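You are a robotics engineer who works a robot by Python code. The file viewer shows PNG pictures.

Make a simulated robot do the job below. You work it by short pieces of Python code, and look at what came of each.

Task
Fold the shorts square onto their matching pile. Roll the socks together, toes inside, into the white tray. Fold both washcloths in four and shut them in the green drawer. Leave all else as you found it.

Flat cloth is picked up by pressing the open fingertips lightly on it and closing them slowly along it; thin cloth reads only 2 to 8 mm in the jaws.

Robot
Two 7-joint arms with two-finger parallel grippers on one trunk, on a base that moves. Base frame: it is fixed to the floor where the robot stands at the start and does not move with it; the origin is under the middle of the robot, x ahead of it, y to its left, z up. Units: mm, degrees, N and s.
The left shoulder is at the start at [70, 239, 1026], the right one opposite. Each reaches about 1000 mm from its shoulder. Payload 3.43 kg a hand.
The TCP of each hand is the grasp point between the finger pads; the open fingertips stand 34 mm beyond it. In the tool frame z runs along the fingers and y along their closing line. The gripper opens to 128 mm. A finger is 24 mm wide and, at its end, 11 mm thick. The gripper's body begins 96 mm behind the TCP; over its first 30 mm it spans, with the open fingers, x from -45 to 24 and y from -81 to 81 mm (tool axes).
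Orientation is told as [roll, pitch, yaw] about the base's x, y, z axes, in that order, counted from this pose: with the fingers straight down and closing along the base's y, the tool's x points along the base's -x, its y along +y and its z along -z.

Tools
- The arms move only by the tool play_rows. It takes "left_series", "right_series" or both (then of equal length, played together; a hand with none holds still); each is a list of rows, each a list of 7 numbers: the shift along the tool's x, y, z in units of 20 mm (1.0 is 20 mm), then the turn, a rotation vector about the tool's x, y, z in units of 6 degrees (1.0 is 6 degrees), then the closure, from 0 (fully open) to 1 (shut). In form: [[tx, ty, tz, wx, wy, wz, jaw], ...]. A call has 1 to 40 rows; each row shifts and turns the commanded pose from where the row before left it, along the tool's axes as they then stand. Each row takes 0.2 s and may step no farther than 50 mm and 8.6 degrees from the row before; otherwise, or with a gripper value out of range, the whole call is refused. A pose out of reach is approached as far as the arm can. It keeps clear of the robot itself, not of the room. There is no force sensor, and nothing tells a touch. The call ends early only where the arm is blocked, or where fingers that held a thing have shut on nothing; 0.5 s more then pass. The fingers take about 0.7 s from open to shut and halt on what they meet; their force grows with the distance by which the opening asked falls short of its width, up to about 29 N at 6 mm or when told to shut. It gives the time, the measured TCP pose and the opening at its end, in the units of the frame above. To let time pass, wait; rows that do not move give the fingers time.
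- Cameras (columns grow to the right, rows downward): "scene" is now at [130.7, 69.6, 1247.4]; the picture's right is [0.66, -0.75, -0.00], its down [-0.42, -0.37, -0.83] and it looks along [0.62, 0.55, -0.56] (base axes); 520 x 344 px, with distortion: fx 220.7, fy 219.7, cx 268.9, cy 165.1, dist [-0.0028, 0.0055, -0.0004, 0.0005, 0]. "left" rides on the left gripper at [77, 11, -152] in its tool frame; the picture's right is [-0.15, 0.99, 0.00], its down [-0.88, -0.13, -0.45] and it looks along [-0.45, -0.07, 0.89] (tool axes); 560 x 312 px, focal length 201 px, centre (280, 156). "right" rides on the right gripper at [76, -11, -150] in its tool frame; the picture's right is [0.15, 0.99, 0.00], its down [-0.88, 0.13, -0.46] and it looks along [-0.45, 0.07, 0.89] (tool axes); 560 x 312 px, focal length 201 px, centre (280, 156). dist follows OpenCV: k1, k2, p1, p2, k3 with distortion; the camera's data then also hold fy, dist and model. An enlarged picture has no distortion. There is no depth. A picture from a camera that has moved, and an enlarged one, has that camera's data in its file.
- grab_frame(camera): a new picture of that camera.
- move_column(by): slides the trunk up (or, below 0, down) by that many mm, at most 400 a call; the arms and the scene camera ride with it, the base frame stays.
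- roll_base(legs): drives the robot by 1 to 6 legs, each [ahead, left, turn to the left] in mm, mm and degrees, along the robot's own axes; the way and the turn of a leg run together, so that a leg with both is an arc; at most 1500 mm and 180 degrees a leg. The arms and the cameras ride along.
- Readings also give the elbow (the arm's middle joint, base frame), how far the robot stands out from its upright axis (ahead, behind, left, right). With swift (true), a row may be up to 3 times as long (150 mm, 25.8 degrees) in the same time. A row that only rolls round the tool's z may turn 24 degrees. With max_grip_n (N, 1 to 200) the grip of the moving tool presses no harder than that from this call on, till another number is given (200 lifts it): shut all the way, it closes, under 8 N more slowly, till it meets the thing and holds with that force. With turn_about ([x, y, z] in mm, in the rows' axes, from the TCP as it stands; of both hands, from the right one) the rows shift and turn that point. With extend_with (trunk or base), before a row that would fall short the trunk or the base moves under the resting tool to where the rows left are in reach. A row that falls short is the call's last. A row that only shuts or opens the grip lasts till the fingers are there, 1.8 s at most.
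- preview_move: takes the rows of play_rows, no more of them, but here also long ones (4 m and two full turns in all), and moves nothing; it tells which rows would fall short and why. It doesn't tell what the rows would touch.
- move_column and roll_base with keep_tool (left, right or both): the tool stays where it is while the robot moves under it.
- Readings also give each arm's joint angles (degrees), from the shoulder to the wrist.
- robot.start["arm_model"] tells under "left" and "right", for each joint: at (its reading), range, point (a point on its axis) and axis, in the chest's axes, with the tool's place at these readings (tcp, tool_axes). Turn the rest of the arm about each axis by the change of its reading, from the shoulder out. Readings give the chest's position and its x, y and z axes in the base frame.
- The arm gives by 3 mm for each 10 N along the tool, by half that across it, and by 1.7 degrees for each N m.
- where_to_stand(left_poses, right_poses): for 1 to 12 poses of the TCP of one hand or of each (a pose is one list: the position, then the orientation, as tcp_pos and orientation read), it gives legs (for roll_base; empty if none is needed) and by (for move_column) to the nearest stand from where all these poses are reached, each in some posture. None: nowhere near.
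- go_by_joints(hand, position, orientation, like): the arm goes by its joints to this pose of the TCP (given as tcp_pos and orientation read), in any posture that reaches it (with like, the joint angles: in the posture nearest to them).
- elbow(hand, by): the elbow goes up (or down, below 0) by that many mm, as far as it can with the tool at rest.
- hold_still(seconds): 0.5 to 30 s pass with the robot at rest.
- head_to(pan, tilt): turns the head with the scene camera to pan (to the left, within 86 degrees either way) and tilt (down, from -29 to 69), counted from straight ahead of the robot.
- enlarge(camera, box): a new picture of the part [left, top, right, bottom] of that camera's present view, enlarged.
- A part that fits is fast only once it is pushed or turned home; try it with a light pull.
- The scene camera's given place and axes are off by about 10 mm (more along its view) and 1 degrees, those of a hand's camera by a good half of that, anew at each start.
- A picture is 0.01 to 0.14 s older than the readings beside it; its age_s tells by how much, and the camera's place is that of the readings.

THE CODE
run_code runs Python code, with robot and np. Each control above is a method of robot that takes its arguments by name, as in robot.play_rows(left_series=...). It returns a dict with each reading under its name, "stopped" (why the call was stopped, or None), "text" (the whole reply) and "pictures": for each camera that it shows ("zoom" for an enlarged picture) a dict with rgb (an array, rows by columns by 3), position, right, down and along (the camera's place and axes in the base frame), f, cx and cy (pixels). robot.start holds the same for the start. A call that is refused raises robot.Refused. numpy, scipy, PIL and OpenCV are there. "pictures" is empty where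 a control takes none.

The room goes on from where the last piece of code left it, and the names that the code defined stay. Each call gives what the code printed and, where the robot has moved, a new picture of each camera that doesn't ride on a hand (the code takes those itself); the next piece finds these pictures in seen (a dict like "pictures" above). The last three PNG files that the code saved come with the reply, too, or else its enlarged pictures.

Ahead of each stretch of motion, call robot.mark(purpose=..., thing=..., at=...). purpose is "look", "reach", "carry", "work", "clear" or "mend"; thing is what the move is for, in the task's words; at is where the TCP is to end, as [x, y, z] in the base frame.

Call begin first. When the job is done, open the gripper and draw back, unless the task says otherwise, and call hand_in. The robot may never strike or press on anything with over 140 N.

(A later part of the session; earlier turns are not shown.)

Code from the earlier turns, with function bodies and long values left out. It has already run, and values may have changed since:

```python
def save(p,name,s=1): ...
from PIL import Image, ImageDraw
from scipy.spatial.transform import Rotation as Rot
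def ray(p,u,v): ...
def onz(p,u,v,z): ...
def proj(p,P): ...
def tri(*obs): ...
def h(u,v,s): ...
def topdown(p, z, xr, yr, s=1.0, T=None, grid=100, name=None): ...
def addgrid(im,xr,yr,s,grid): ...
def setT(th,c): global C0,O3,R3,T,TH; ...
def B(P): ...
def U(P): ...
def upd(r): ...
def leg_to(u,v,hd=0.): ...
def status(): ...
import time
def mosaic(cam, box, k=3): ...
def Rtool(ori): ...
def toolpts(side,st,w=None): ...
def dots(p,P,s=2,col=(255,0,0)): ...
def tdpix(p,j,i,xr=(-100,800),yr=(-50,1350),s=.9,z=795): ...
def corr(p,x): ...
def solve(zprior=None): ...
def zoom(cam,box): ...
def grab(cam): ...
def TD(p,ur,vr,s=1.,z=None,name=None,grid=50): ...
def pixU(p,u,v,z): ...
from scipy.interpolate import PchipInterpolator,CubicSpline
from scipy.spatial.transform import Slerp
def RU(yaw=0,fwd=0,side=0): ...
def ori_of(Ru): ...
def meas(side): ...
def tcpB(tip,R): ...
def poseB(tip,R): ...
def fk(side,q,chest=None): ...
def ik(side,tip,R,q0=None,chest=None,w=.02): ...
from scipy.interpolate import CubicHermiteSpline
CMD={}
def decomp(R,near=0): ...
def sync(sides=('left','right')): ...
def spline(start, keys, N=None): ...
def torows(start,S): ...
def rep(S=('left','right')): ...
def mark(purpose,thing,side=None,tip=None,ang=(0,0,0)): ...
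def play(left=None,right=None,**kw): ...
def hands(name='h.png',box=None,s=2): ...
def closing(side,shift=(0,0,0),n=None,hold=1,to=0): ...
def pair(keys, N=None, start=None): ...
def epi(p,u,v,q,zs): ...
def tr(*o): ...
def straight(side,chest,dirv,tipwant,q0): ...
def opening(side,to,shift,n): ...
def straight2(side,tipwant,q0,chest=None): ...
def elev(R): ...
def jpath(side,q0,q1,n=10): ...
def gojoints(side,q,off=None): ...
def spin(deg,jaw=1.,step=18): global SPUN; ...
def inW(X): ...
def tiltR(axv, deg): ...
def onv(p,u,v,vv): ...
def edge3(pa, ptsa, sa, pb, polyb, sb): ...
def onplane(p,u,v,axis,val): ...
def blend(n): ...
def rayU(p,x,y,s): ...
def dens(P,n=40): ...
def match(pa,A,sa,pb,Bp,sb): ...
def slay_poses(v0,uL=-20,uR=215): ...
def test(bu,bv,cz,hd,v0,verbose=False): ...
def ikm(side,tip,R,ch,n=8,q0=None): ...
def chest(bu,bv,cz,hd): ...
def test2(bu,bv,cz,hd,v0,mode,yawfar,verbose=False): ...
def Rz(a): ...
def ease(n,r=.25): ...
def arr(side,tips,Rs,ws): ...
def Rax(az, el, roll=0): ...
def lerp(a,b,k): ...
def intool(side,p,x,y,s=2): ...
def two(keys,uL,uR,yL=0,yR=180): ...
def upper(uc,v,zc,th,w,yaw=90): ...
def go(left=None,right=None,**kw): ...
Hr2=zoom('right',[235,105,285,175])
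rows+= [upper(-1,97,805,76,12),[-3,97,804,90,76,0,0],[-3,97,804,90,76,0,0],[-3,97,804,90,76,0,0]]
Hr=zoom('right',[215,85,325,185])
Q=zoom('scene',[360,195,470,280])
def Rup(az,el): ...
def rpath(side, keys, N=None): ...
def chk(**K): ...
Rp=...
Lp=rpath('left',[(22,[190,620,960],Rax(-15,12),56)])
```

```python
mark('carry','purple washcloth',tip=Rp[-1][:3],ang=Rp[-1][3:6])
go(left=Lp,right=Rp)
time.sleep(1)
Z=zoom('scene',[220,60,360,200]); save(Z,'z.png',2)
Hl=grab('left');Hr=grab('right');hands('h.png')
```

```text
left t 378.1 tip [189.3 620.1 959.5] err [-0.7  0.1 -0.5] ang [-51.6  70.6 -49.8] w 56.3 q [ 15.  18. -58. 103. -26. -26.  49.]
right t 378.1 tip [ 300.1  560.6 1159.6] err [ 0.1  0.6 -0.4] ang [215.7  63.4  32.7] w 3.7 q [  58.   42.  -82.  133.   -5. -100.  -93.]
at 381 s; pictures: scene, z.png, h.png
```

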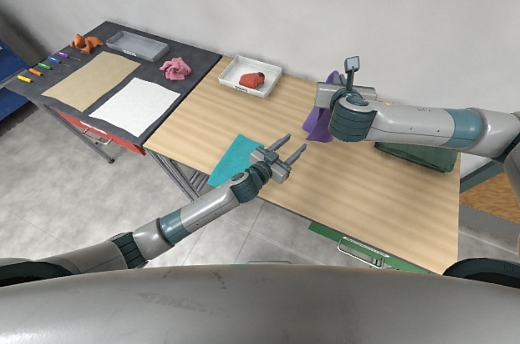

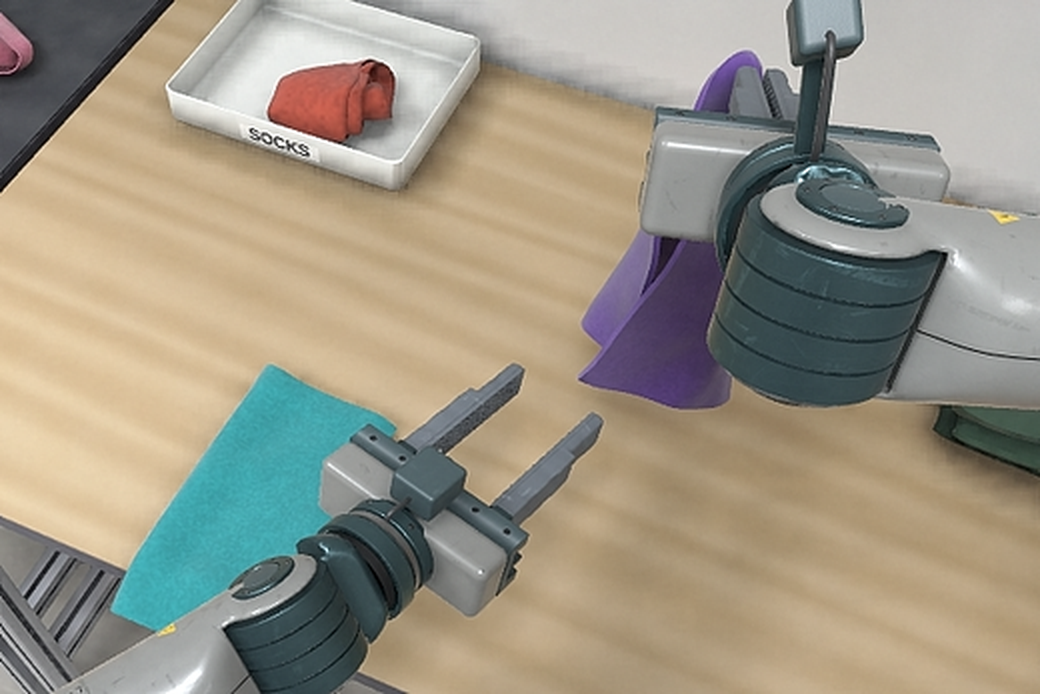

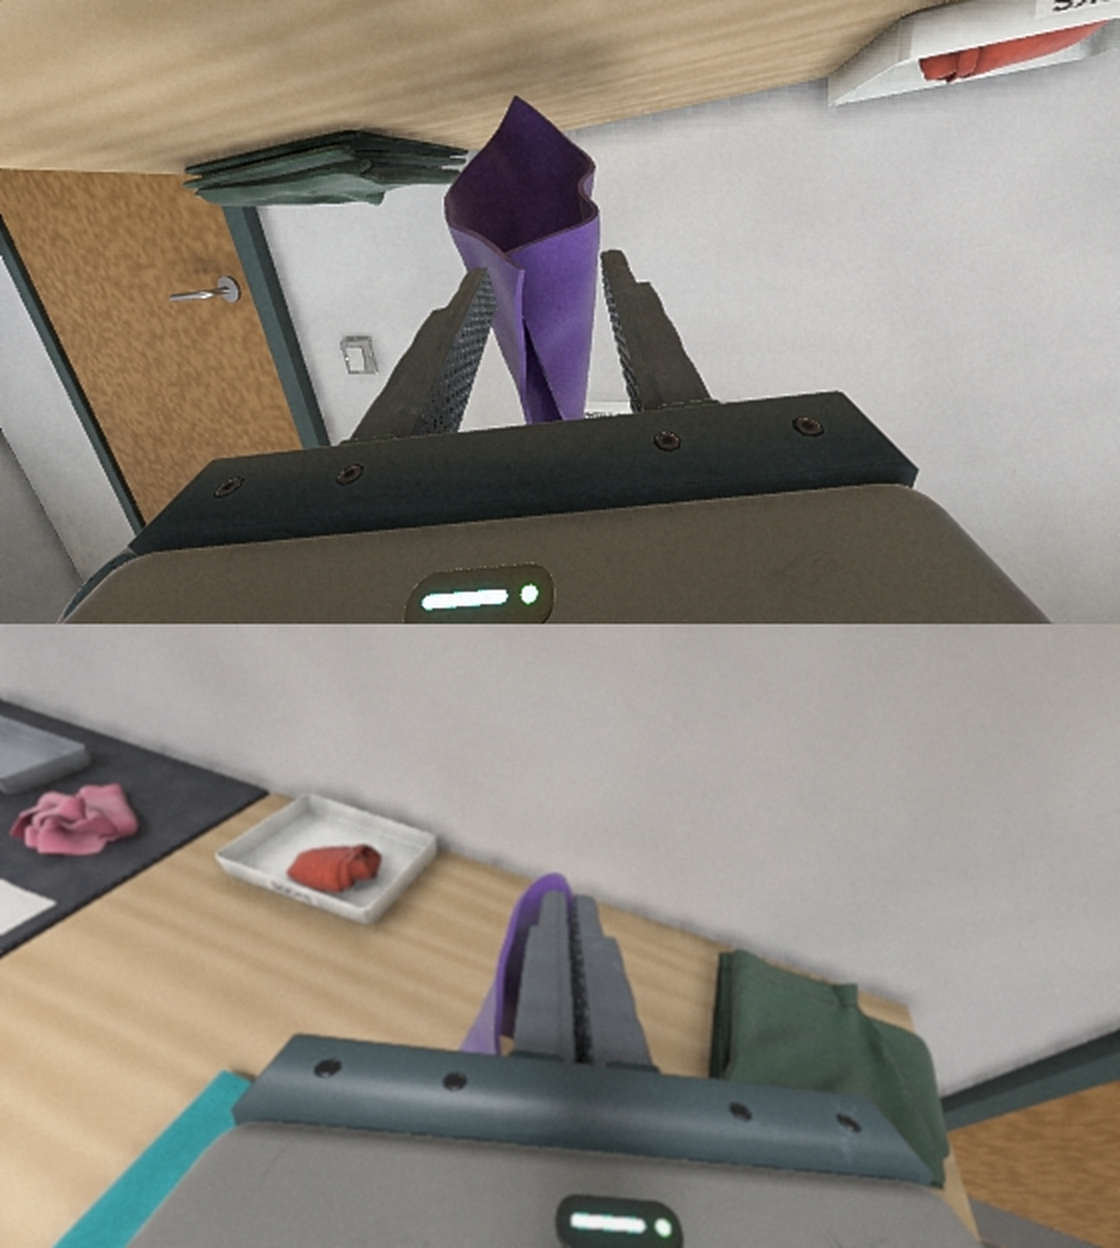

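```python
Z=zoom('scene',[292,98,345,150]); save(Z,'z.png',2)
Zl=zoom('left',[205,80,325,215]); save(Zl,'zl.png',2)
Zr=zoom('right',[230,110,320,220]); save(Zr,'zr.png',2)
```

```text
at 381 s; pictures: z.png, zl.png, zr.png
```

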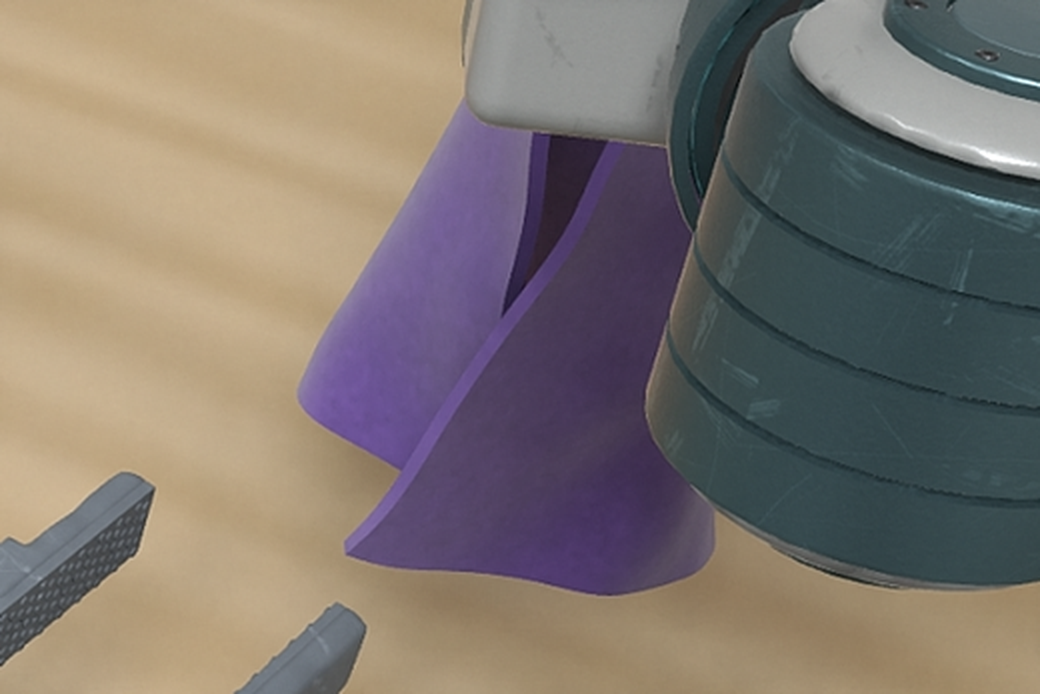

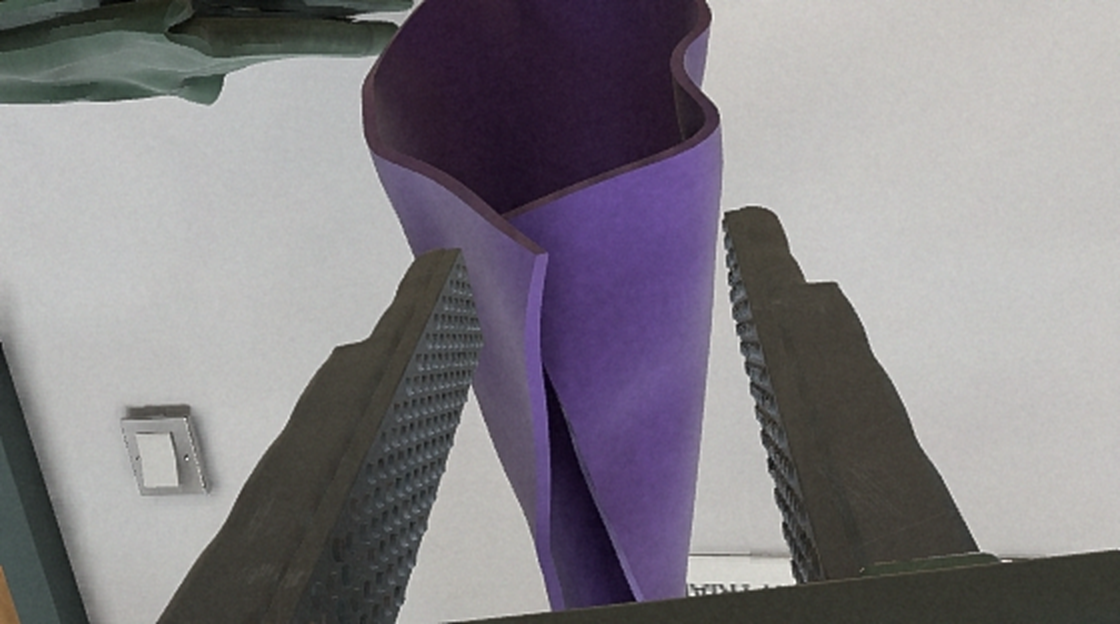

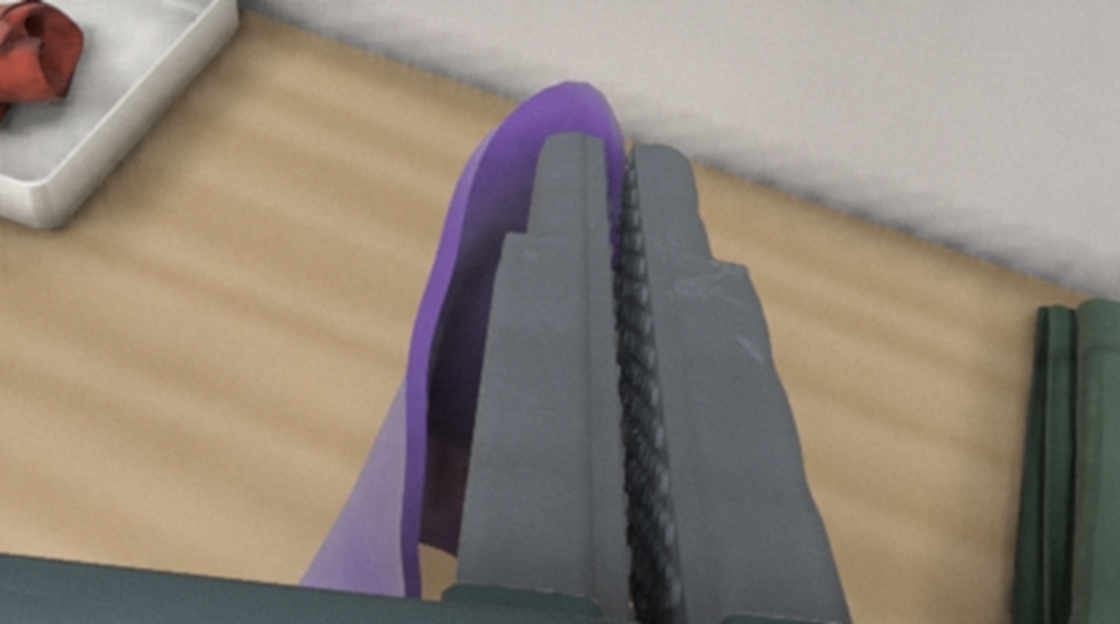

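```python
print('P1',tr((Z,347,549,2),(Zl,541,254,2)))
E=match(Z,[(347,553),(400,566),(480,574),(550,587),(610,595),(680,582),(712,555)],2,Zl,[(541,254),(500,220),(450,183),(410,162),(378,150),(367,120),(368,85)],2)
print('top');E2=match(Z,[(347,545),(385,505),(440,420),(500,335),(560,250),(615,145)],2,Zl,[(541,254),(533,320),(537,400),(543,480),(545,550),(558,610)],2)
print('other flap hem');E3=match(Z,[(400,468),(350,440),(310,418),(298,398)],2,Zl,[(505,216),(600,180),(690,145),(715,122),(700,95)],2)
print('other flap edge');E4=match(Z,[(505,315),(525,240),(540,135)],2,Zl,[(520,290),(545,370),(570,450),(600,530),(640,605)],2)
print('low',tr((Hl,517,97,2),(Hl,517,97,2)) if 0 else '')
```

```text
P1 (array([210.9, 596.7, 955.1]), [0.7, 0.7])
(347, 553) [210. 596. 953.] 0.1
(400, 566) [219. 582. 945.] 0.0
(480, 574) [233. 563. 935.] 0.1
(550, 587) [242. 544. 928.] 0.1
(610, 595) [254. 529. 917.] 0.0
(680, 582) [280. 513. 902.] 3.2
(712, 555) [292. 507. 902.] 0.9
top
(347, 545) [212. 597. 955.] 1.0
(385, 505) [223. 591. 962.] 0.0
(440, 420) [ 225.  583. 1000.] 0.0
(500, 335) [ 236.  575. 1024.] 0.1
(560, 250) [ 244.  568. 1049.] 0.0
(615, 145) [ 252.  563. 1079.] 0.1
other flap hem
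(400, 468) [251. 593. 944.] 0.0
(350, 440) [257. 610. 940.] 0.0
(310, 418) [263. 623. 937.] 0.0
(298, 398) [271. 629. 933.] 0.0
other flap edge
(505, 315) [ 251.  577. 1015.] 0.1
(525, 240) [ 256.  578. 1036.] 0.1
(540, 135) [ 262.  582. 1065.] 0.2
low
at 381 s; pictures: none, as the robot has not moved
```

```python
Rg=Rax(-54,22)
Lp=rpath('left',[(7,[199,613,974],Rax(-52,21),36),(11,[225.5,573.5,956],Rg,30),(14,[226,573.5,956],Rg,0),(16,[226,573.5,956],Rg,0)])
chk(left=Lp)
mark('reach','purple washcloth',tip=Lp[-1][:3],ang=Lp[-1][3:6])
go(left=Lp)
Z=zoom('scene',[280,98,345,155]); save(Z,'z.png',2)
Zl=zoom('left',[205,80,335,215]); save(Zl,'zl.png',2)
```

```text
left 16 17.2 7.9
every row is in reach
left t 384.4 tip [225.4 573.4 955.1] err [-0.6 -0.1 -0.9] ang [-74.8  32.9 -63.2] w 3.1 q [  63.   20. -106.   85.   10.    6.   52.]
at 386 s; pictures: scene, z.png, zl.png
```

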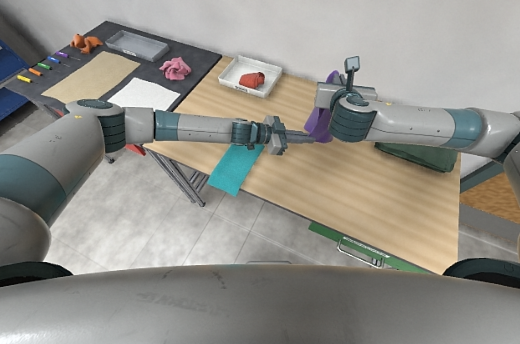

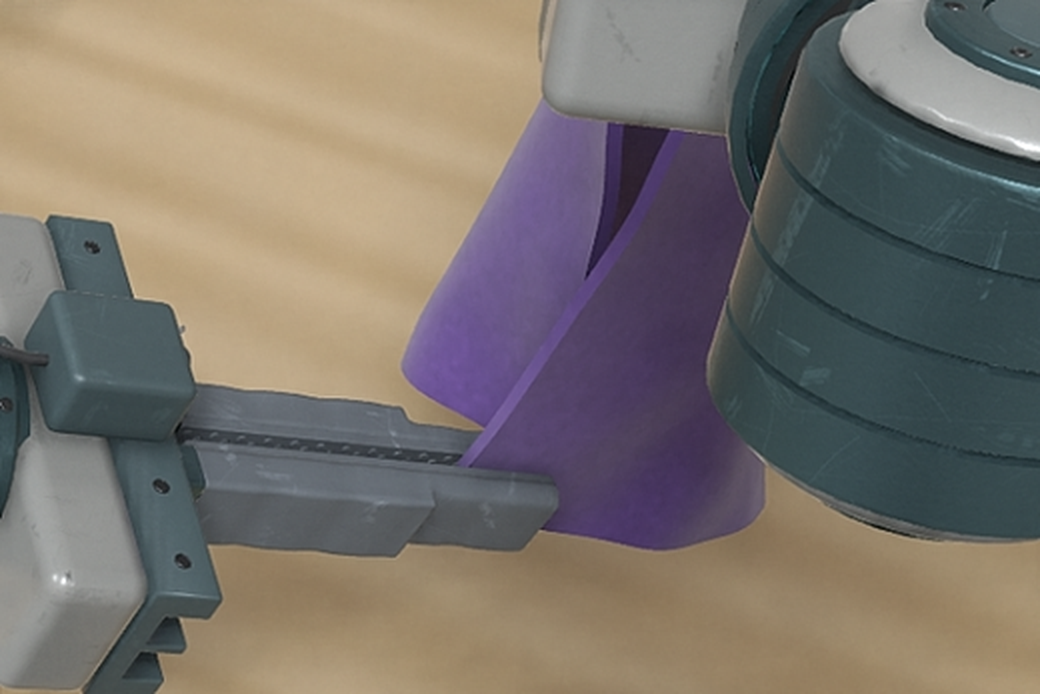

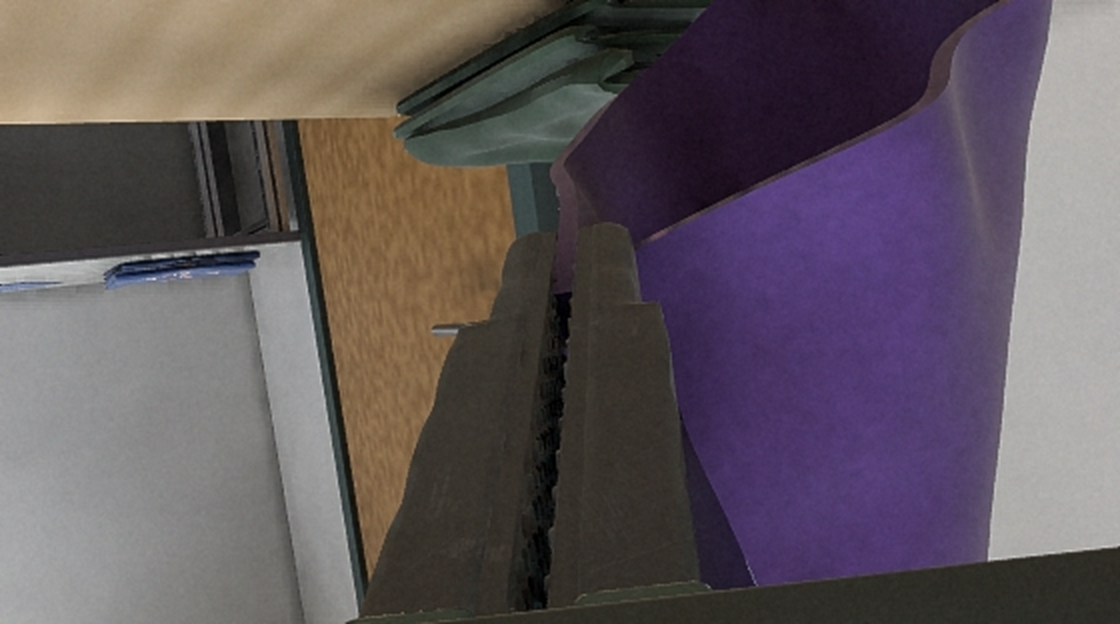

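```python
n=24;s=ease(n,.22)
l0=CMD['left'][:3].copy();r0=CMD['right'][:3].copy();d=r0-l0;L0_=np.linalg.norm(d)
az0=np.degrees(np.arctan2(d[1],d[0]));el0=np.degrees(np.arcsin(d[2]/L0_));print(az0,el0,L0_)
tl=[];trr=[]
for k in s:
    m=lerp((l0+r0)/2,[85,625,1072],k);m[2]+=28*np.sin(np.pi*k)
    az=np.radians(az0*(1-k));el=np.radians(el0*(1-k));e=np.array([np.cos(el)*np.cos(az),np.cos(el)*np.sin(az),np.sin(el)])*(L0_+(220-L0_)*k)/2
    tl.append(m-e);trr.append(m+e)
RL=[Rax(-54*(1-k),22+68*k) for k in s];RR=[Rup(15*(1-k),22+68*k) for k in s]
Lp=arr('left',tl,RL,[0]*n);Rp=arr('right',trr,RR,[0]*n);print(Lp[-1],Rp[-1])
chk(left=Lp,right=Rp)
KL,KR=two([(2,633,1034,0),(4,684,980,-5),(7,734,910,0),(9,714,876,14),(11,676,838,34),(13,642,817,47),(16,590,862,45)],-25,195)
L2=np.vstack([Lp,spline(Lp[-1],KL)]);R2=np.vstack([Rp,spline(Rp[-1],KR)])
chk(left=L2,right=R2)
```

```text
-10.338910542941047 69.7594524243183 217.4264243370619
[ -25.  625. 1072.    0.   -0.   -0.    0.] [ 195.  625. 1072.  180.   -0.   -0.    0.]
left 24 19.0 4.6
right 24 12.4 3.7
every row is in reach
left 40 41.2 10.1
right 40 41.1 10.1
every row is in reach
at 386 s; pictures: scene
```

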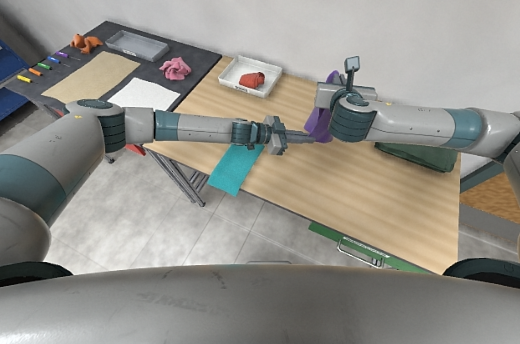

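```python
mark('work','purple washcloth',tip=Rp[-1][:3],ang=Rp[-1][3:6])
go(left=Lp,right=Rp)
time.sleep(.7)
Z=zoom('scene',[220,90,350,230]); save(Z,'z.png',2)
Zl=zoom('left',[225,70,325,170]);Zr=zoom('right',[235,70,335,170])
Image.fromarray(np.vstack([Zl['rgb'],Zr['rgb']])).resize((1120,1248)).save('g.png')
```

```text
left t 390.7 tip [ -25.3  625.  1072.1] err [-0.3  0.   0.1] ang [-0.1 -0.  -0. ] w 2.9 q [  88.   13. -101.  127.   81.  -82.   90.]
right t 390.7 tip [ 194.8  625.9 1072.3] err [-0.2  0.9  0.3] ang [180.1   0.3   0. ] w 3.7 q [  71.   28.  -74.  103.   74. -100.  -84.]
at 391 s; pictures: scene, z.png, g.png
```

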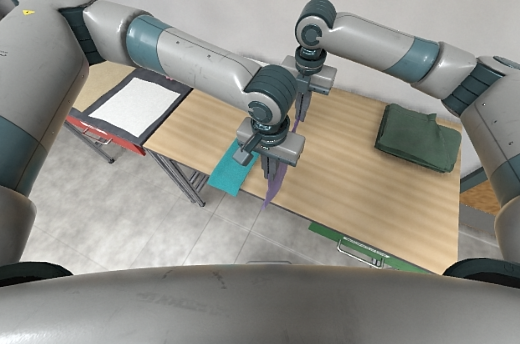

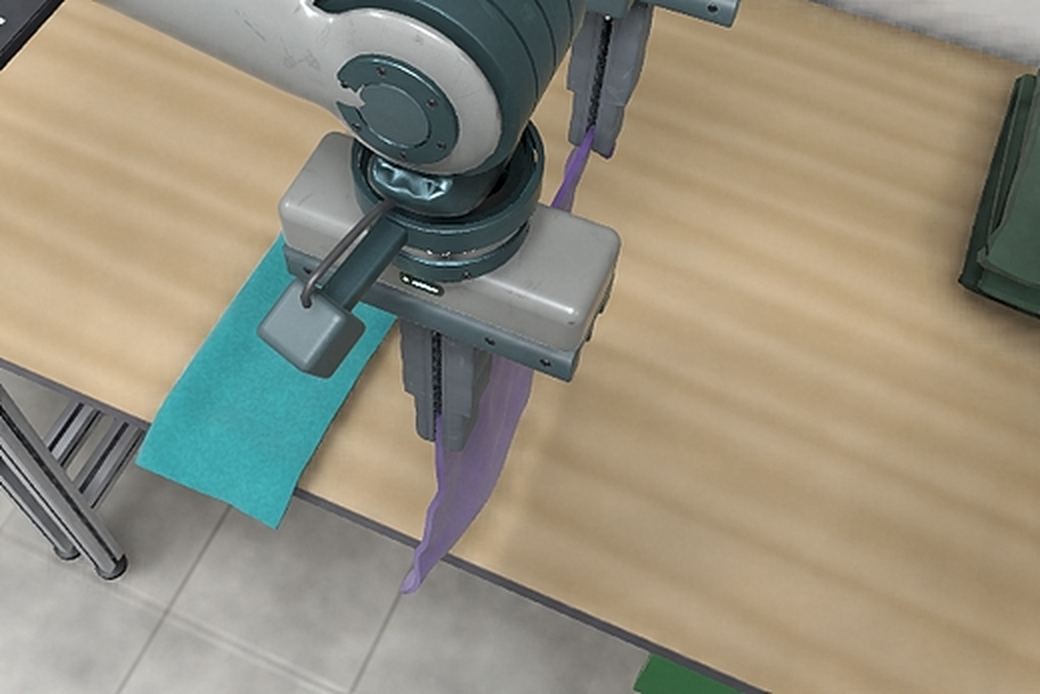

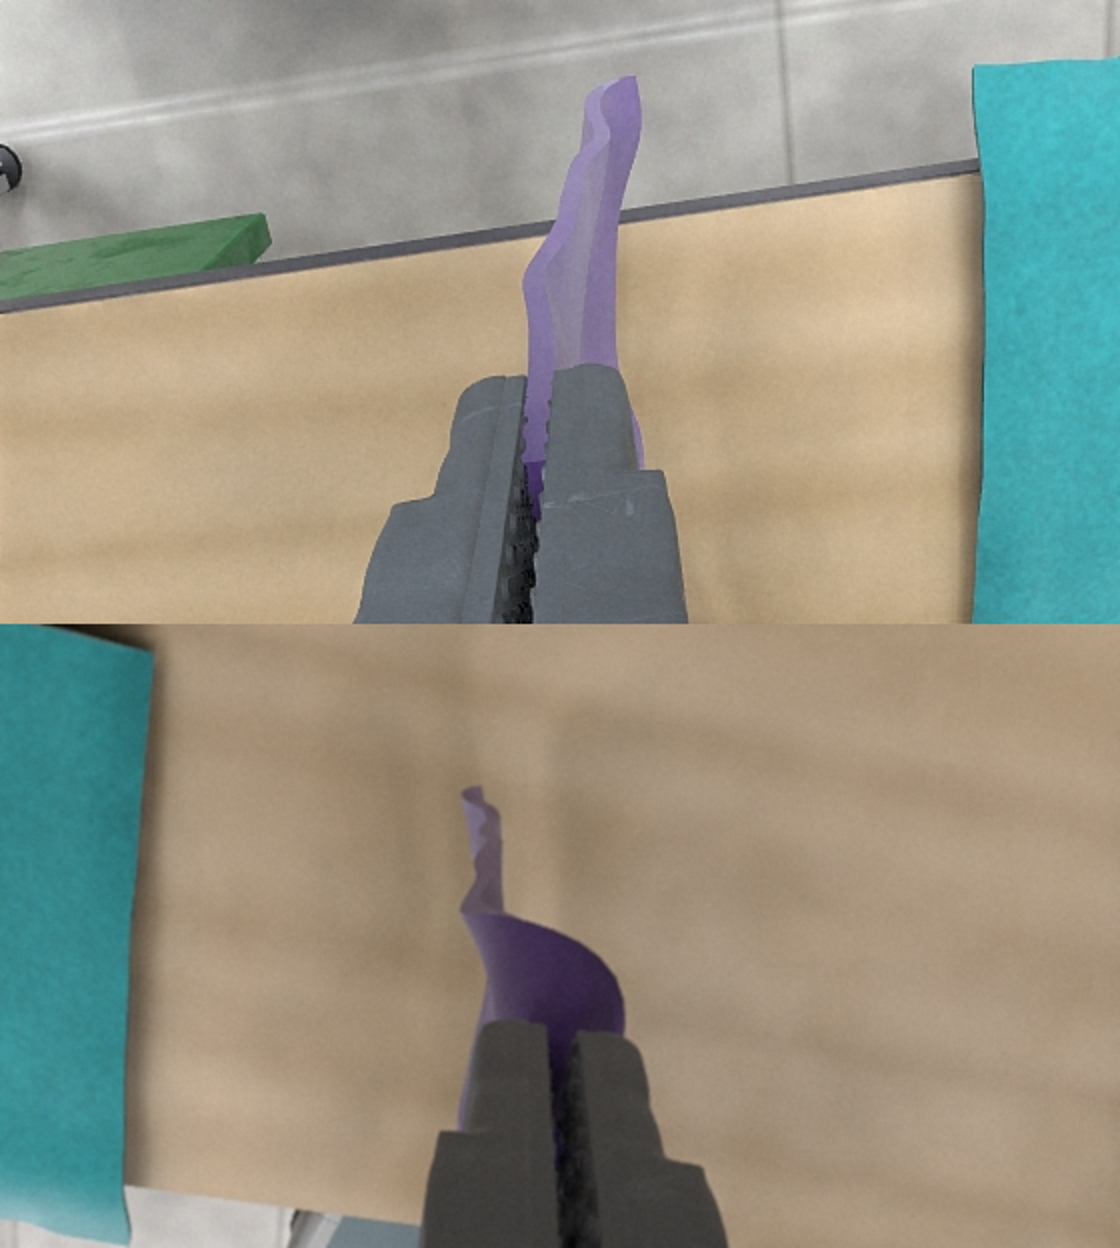

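```python
Z2=zoom('scene',[280,110,315,150]); save(Z2,'z.png',2)
Zr2=zoom('right',[255,85,315,160]); save(Zr2,'zr.png',2)
Z3=zoom('scene',[255,160,300,215]); save(Z3,'z3.png',2)
print(intool('left',Zl,533,462))
```

```text
[  8.   -0.  -28.4]
at 391 s; pictures: z.png, zr.png, z3.png
```

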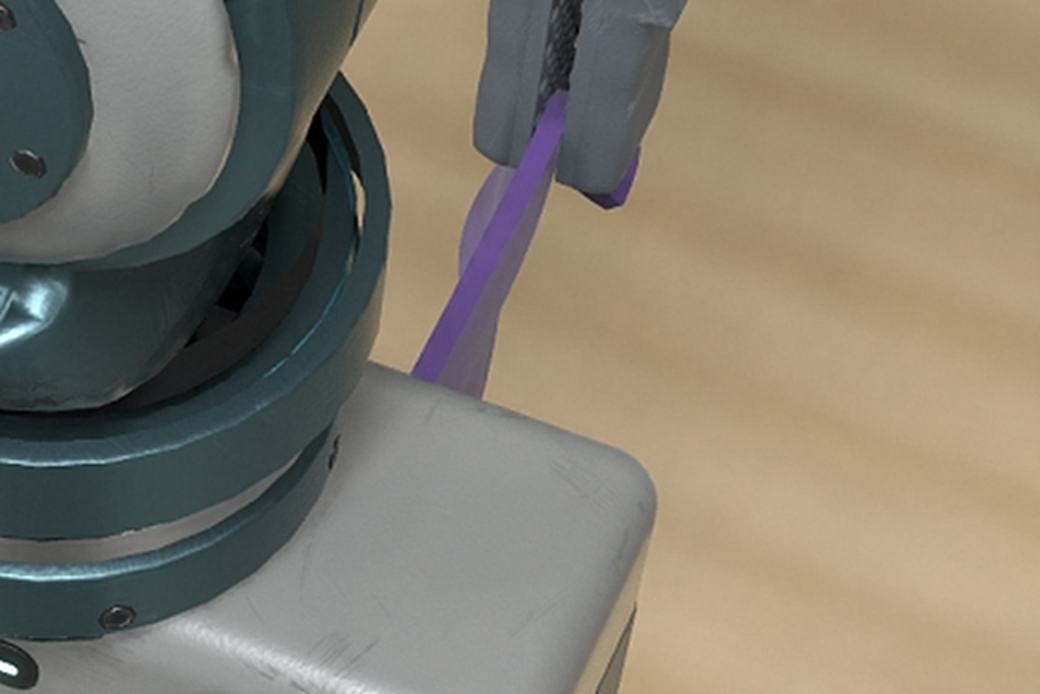

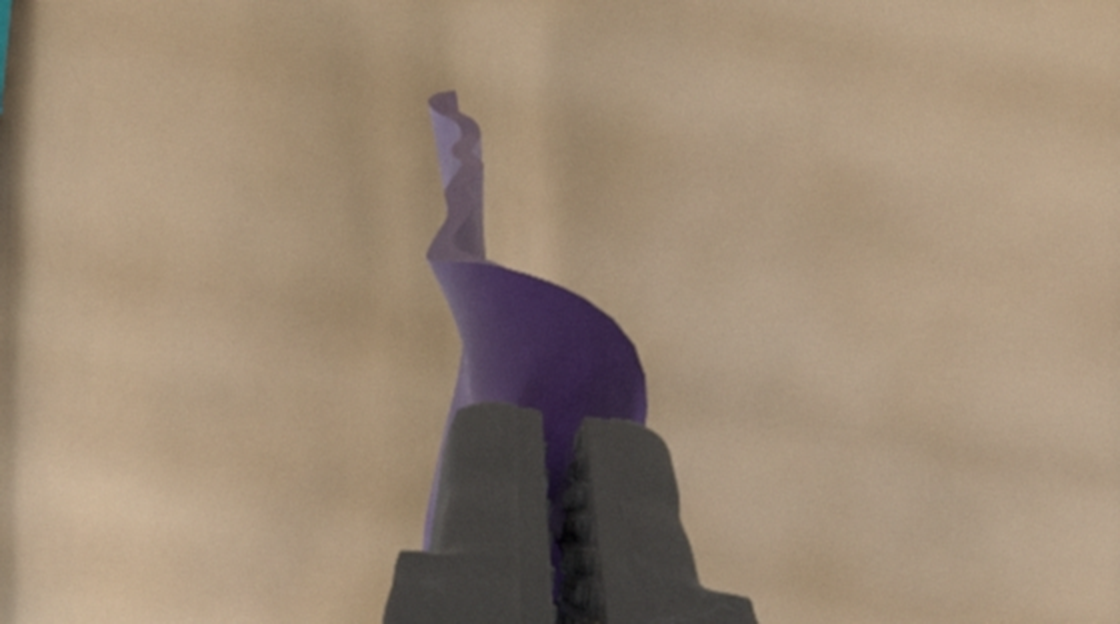

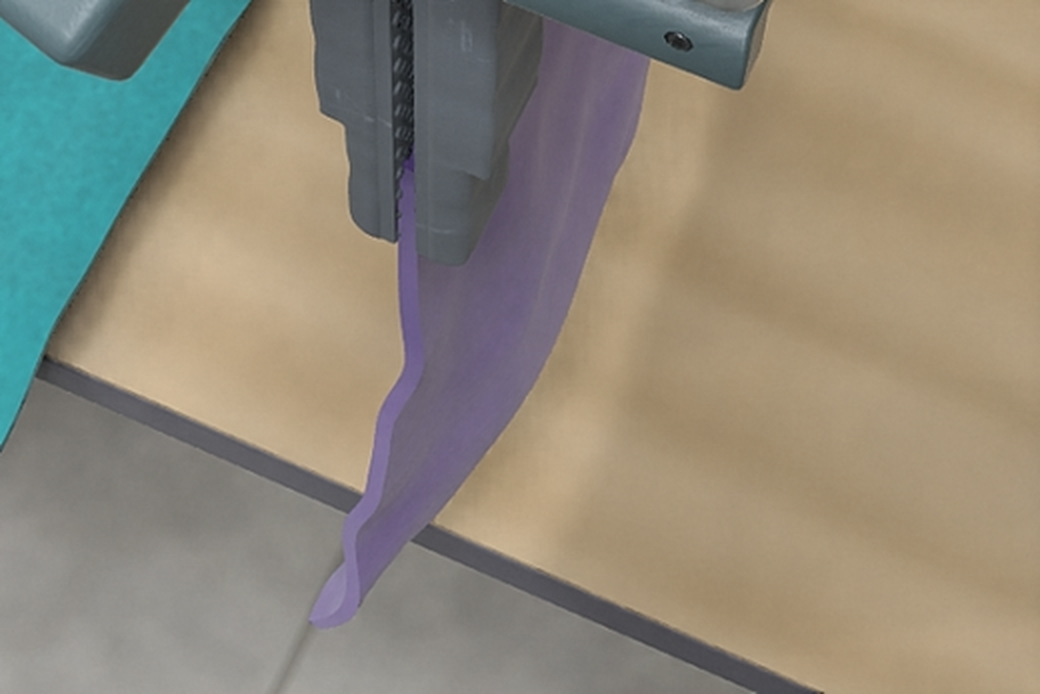

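```python
print('near hem',tr((Z3,312,622,2),(Zl,635,78,2)))
for z in (830,840,850,860): print(z,onplane(Zr2,450/2,93/2,2,z))
print('flap',tr((Z2,615,208,2),(Zr2,645,400,2)))
for v0 in (630,590,560):
  for tilt in (35,45):
    KL,KR=two([(4,v0-15,1015,0),(8,v0-60,965,5),(14,v0-108,900,0),(18,v0-90,870,-14),(22,v0-55,838,-tilt*.72),(27,v0-24,817,-tilt),(33,v0+25,865,-tilt+5)],-25,195)
    print(v0,tilt,end=' ');chk(left=spline(CMD['left'],KL),right=spline(CMD['right'],KR))
```

```text
near hem (array([-50.4, 649.2, 833.5]), [0.1, 0.1])
830 [195.1 647.2 830. ]
840 [197.  647.2 840. ]
850 [198.9 647.2 850. ]
860 [200.8 647.2 860. ]
flap (array([ 200. ,  614.6, 1049.8]), [0.1, 0.1])
630 35 left 33 19.1 4.2
right 33 19.4 4.2
every row is in reach
630 45 left 33 19.1 5.0
right 33 19.4 5.0
right hand would fall short: row 27 (row 27: the arm is stretched; short by 5.0 mm and 0.0 degrees; the last pose is in reach with the trunk moved by -150.0 mm; with extend_with the robot looks for a place from which the rows are in reach)
590 35 left 33 25.0 4.2
right 33 25.2 4.2
every row is in reach
590 45 left 33 25.0 5.0
right 33 25.2 5.0
every row is in reach
560 35 left 33 32.6 4.2
right 33 32.7 4.2
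every row is in reach
560 45 left 33 32.6 5.0
right 33 32.7 5.0
every row is in reach
at 391 s; pictures: scene
```

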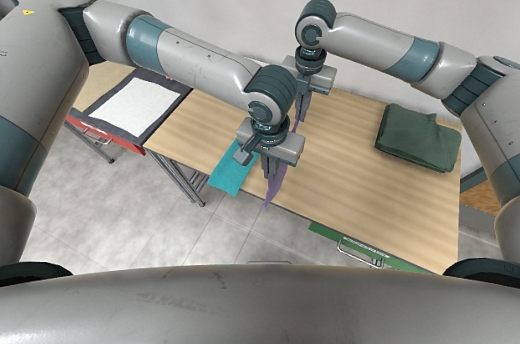

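```python
KL,KR=two([(4,590,1036,0),(8,548,978,5),(14,498,910,0)],-12,208)
mark('work','purple washcloth',tip=[208,498,910],ang=(180,0,0))
go(left=KL,right=KR)
Z=zoom('scene',[250,120,360,235]); save(Z,'z.png',2)
Zl=zoom('left',[230,70,370,190]);Zr=zoom('right',[190,70,330,190])
Image.fromarray(np.vstack([Zl['rgb'],Zr['rgb']])).resize((1120,1248)).save('g.png')
```

```text
left t 394.4 tip [-12.9 498.1 910.1] err [-0.9  0.1  0.1] ang [-0.1 -0.1  0.2] w 2.9 q [  72.   -6. -112.  106.   66.  -77.   93.]
right t 394.4 tip [207.7 498.3 909. ] err [-0.3  0.3  0. ] ang [180.    0.2   0. ] w 3.7 q [ 55.  42. -78. 104.  62. -84. -94.]
at 394 s; pictures: scene, z.png, g.png
```

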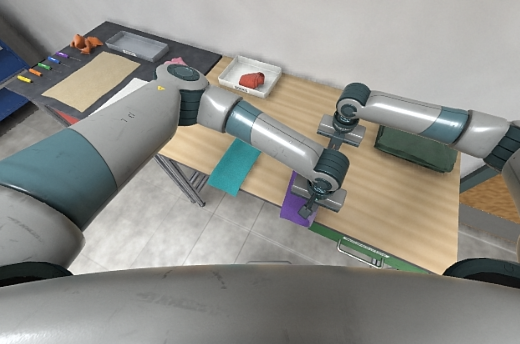

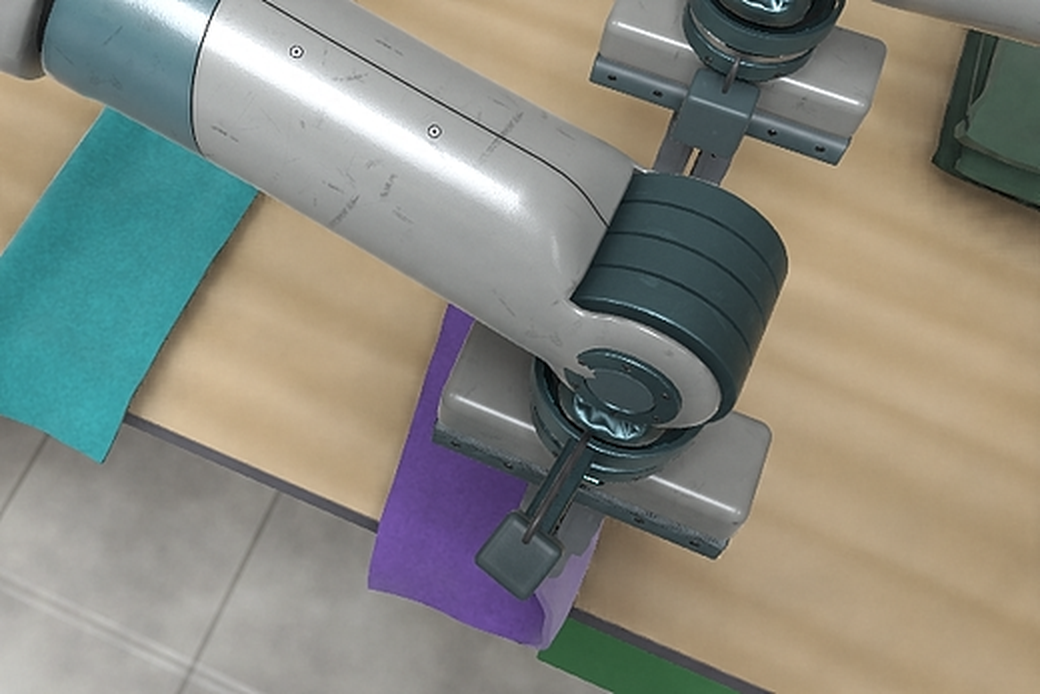

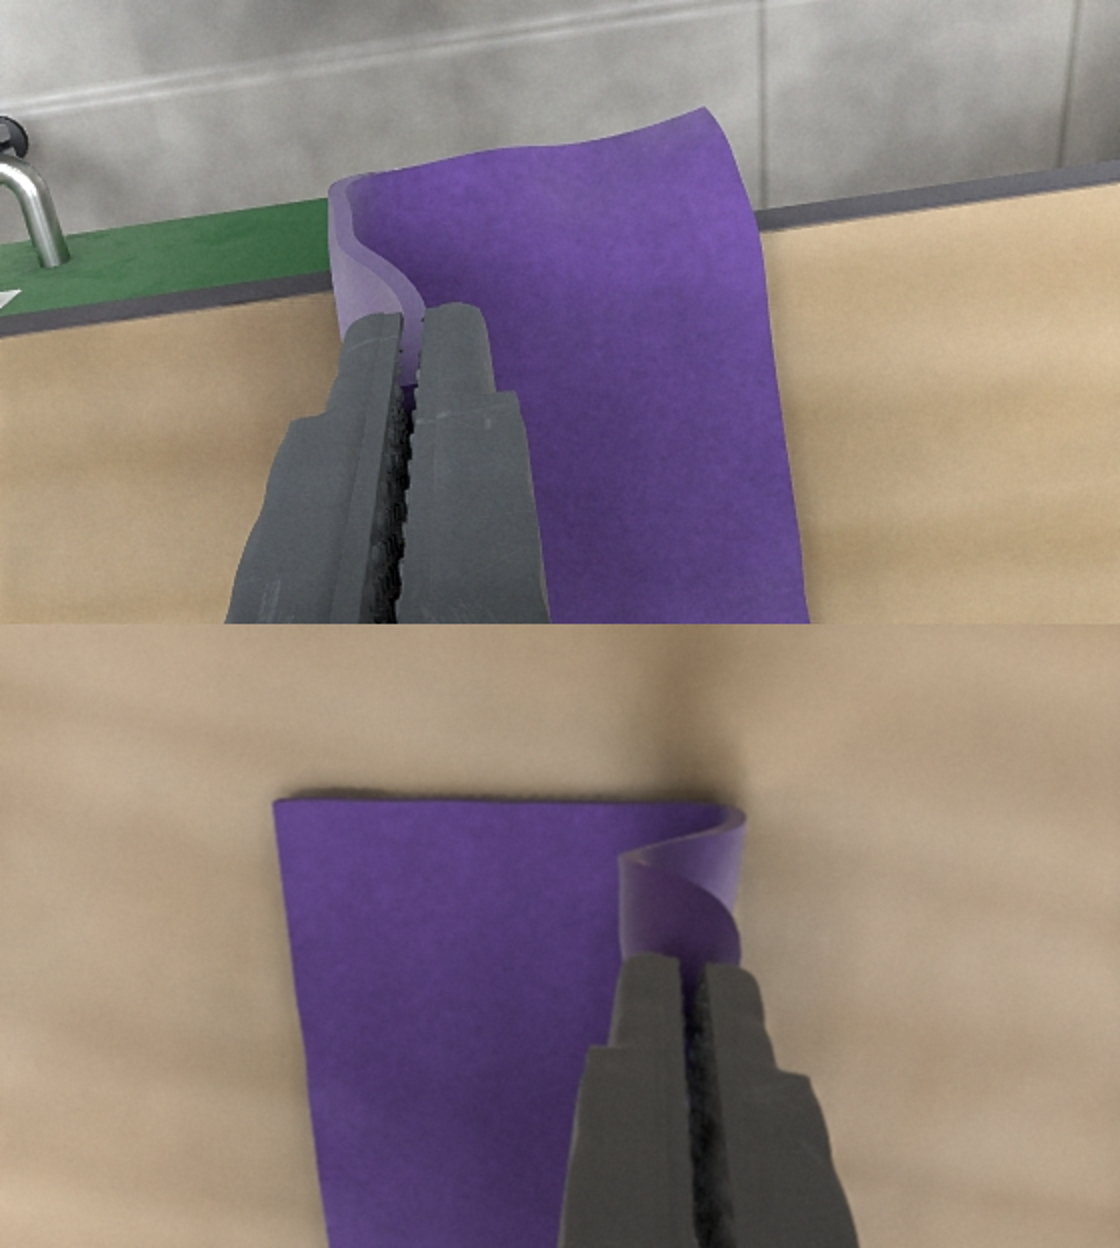

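```python
print('near',tr((Z,369,588,2),(Zl,705,107,2)))
print('near fold',tr((Z,540,648,2),(Zl,352,176,2)))
for q in [(275,801),(450,800),(690,804),(300,1000),(328,1240)]: print(q,onplane(Zr,q[0]/2,(q[1]-624)/2,2,805))
for q in [(765,260),(808,620)]: print(q,onplane(Zl,q[0]/2,q[1]/2,2,805))
print(onplane(Zl,760/2,231/2,2,800.5))
```

```text
near (array([-30.6, 582.5, 772. ]), [1.9, 1.9])
near fold (array([-23.7, 472.9, 772.8]), [1.0, 1.0])
(275, 801) [207.8 614.7 805. ]
(450, 800) [215.7 565.7 805. ]
(690, 804) [225.1 498.1 805. ]
(300, 1000) [146.8 607.8 805. ]
(328, 1240) [ 55.7 598.2 805. ]
(765, 260) [ 10.8 592.8 805. ]
(808, 620) [142.5 605.7 805. ]
[  3.3 592.6 800.5]
at 394 s; pictures: none, as the robot has not moved
```

```python
def tl_(yaw,sd,k): return Rz(6.6*k)@RU(yaw,0,sd)
Lp=rpath('left',[(4,[-17,506,874],tl_(0,-14,.4),0),(8,[-23,532,839],tl_(0,-32,.8),0),(13,[-29,561,818],tl_(0,-44,1),0)])
Rp=rpath('right',[(4,[202,520,873],tl_(180,-14,.4),0),(8,[194,560,839],tl_(180,-32,.8),0),(13,[188.5,595,818],tl_(180,-44,1),0)])
mark('work','purple washcloth',tip=Rp[-1][:3],ang=Rp[-1][3:6])
go(left=Lp,right=Rp)
Z=zoom('scene',[250,120,360,235]); save(Z,'z.png',2)
Zl=zoom('left',[200,70,340,190]);Zr=zoom('right',[220,70,360,190])
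Image.fromarray(np.vstack([Zl['rgb'],Zr['rgb']])).resize((1120,1248)).save('g.png')
```

```text
left t 398.2 tip [-29.9 561.9 818.1] err [-0.9  0.9  0.1] ang [  4.7   4.6 -43.4] w 2.9 q [  58.   25. -115.  101.   78.  -22.   51.]
right t 398.2 tip [188.5 595.7 818.3] err [0.  0.7 0.3] ang [184.6   4.8 -44. ] w 3.7 q [  57.   -5.  -98.   40.   56. -105. -107.]
at 398 s; pictures: scene, z.png, g.png
```

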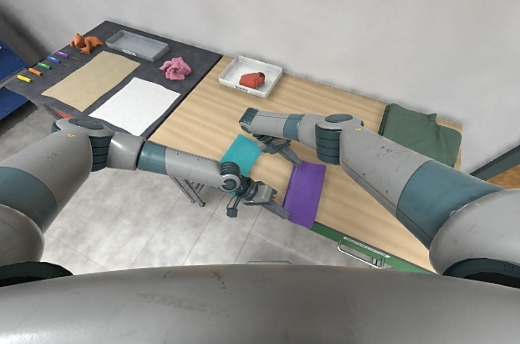

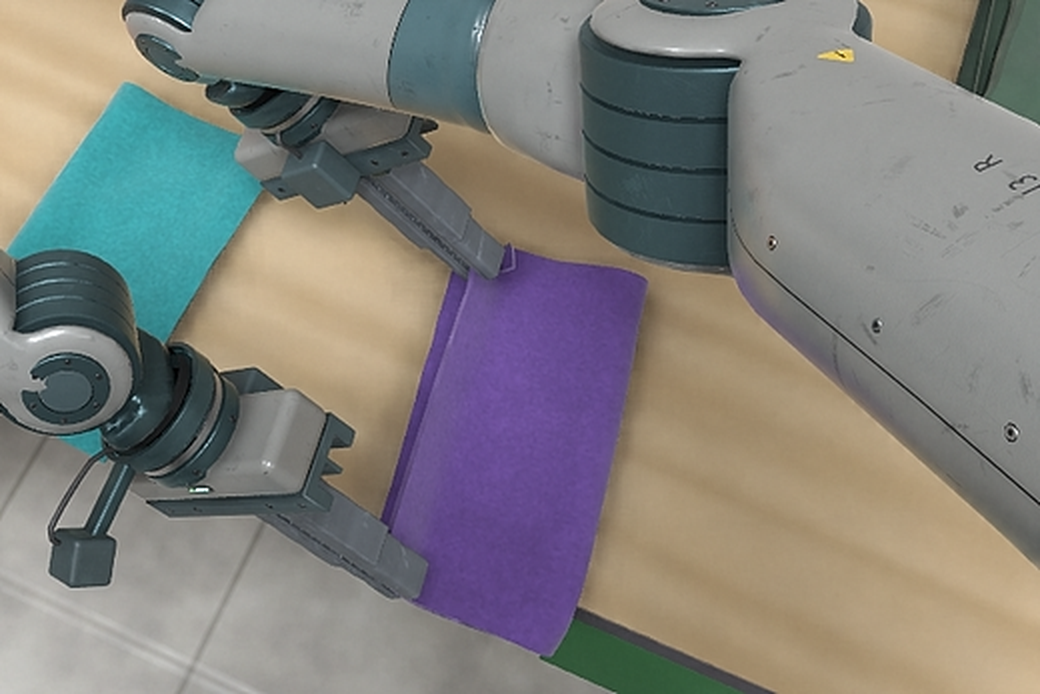

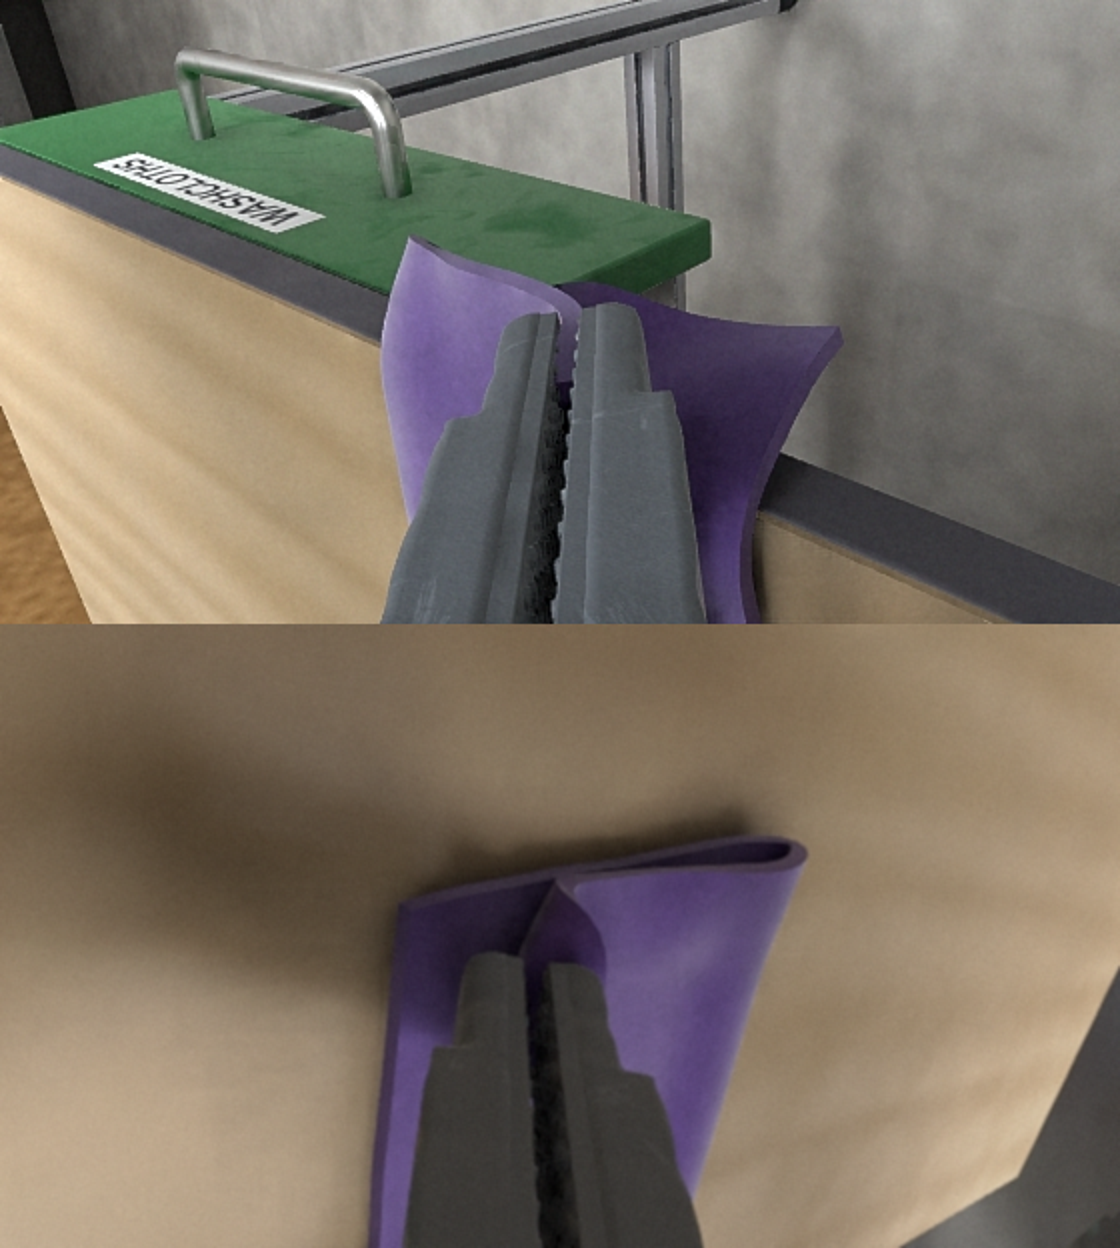

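```python
RLf=tl_(0,-44,1);RRf=tl_(180,-44,1)
Lp=rpath('left',[(3,[-29.5,564,821],RLf,16),(8,[-40,606,868],RLf,24)])
Rp=rpath('right',[(3,[188.5,597,824],RRf,22),(8,[186,625,880],tl_(180,-34,1),30)])
mark('clear','purple washcloth',tip=Rp[-1][:3],ang=Rp[-1][3:6])
go(left=Lp,right=Rp)
Z=zoom('scene',[260,145,350,235]); save(Z,'z.png',2)
Zl=zoom('left',[180,70,340,210]);Zr=zoom('right',[220,70,380,210])
Image.fromarray(np.vstack([Zl['rgb'],Zr['rgb']])).resize((1120,1248)).save('g.png')
```

```text
left t 400.4 tip [-41.3 606.5 868.5] err [-1.3  0.5  0.5] ang [  4.6   4.5 -43.6] w 22.6 q [  64.   33. -116.  109.   82.  -24.   49.]
right t 400.4 tip [186.  625.5 879.7] err [ 0.   0.5 -0.3] ang [185.4   3.5 -34.1] w 28.4 q [  63.    3.  -94.   61.   62. -107.  -99.]
at 401 s; pictures: scene, z.png, g.png
```

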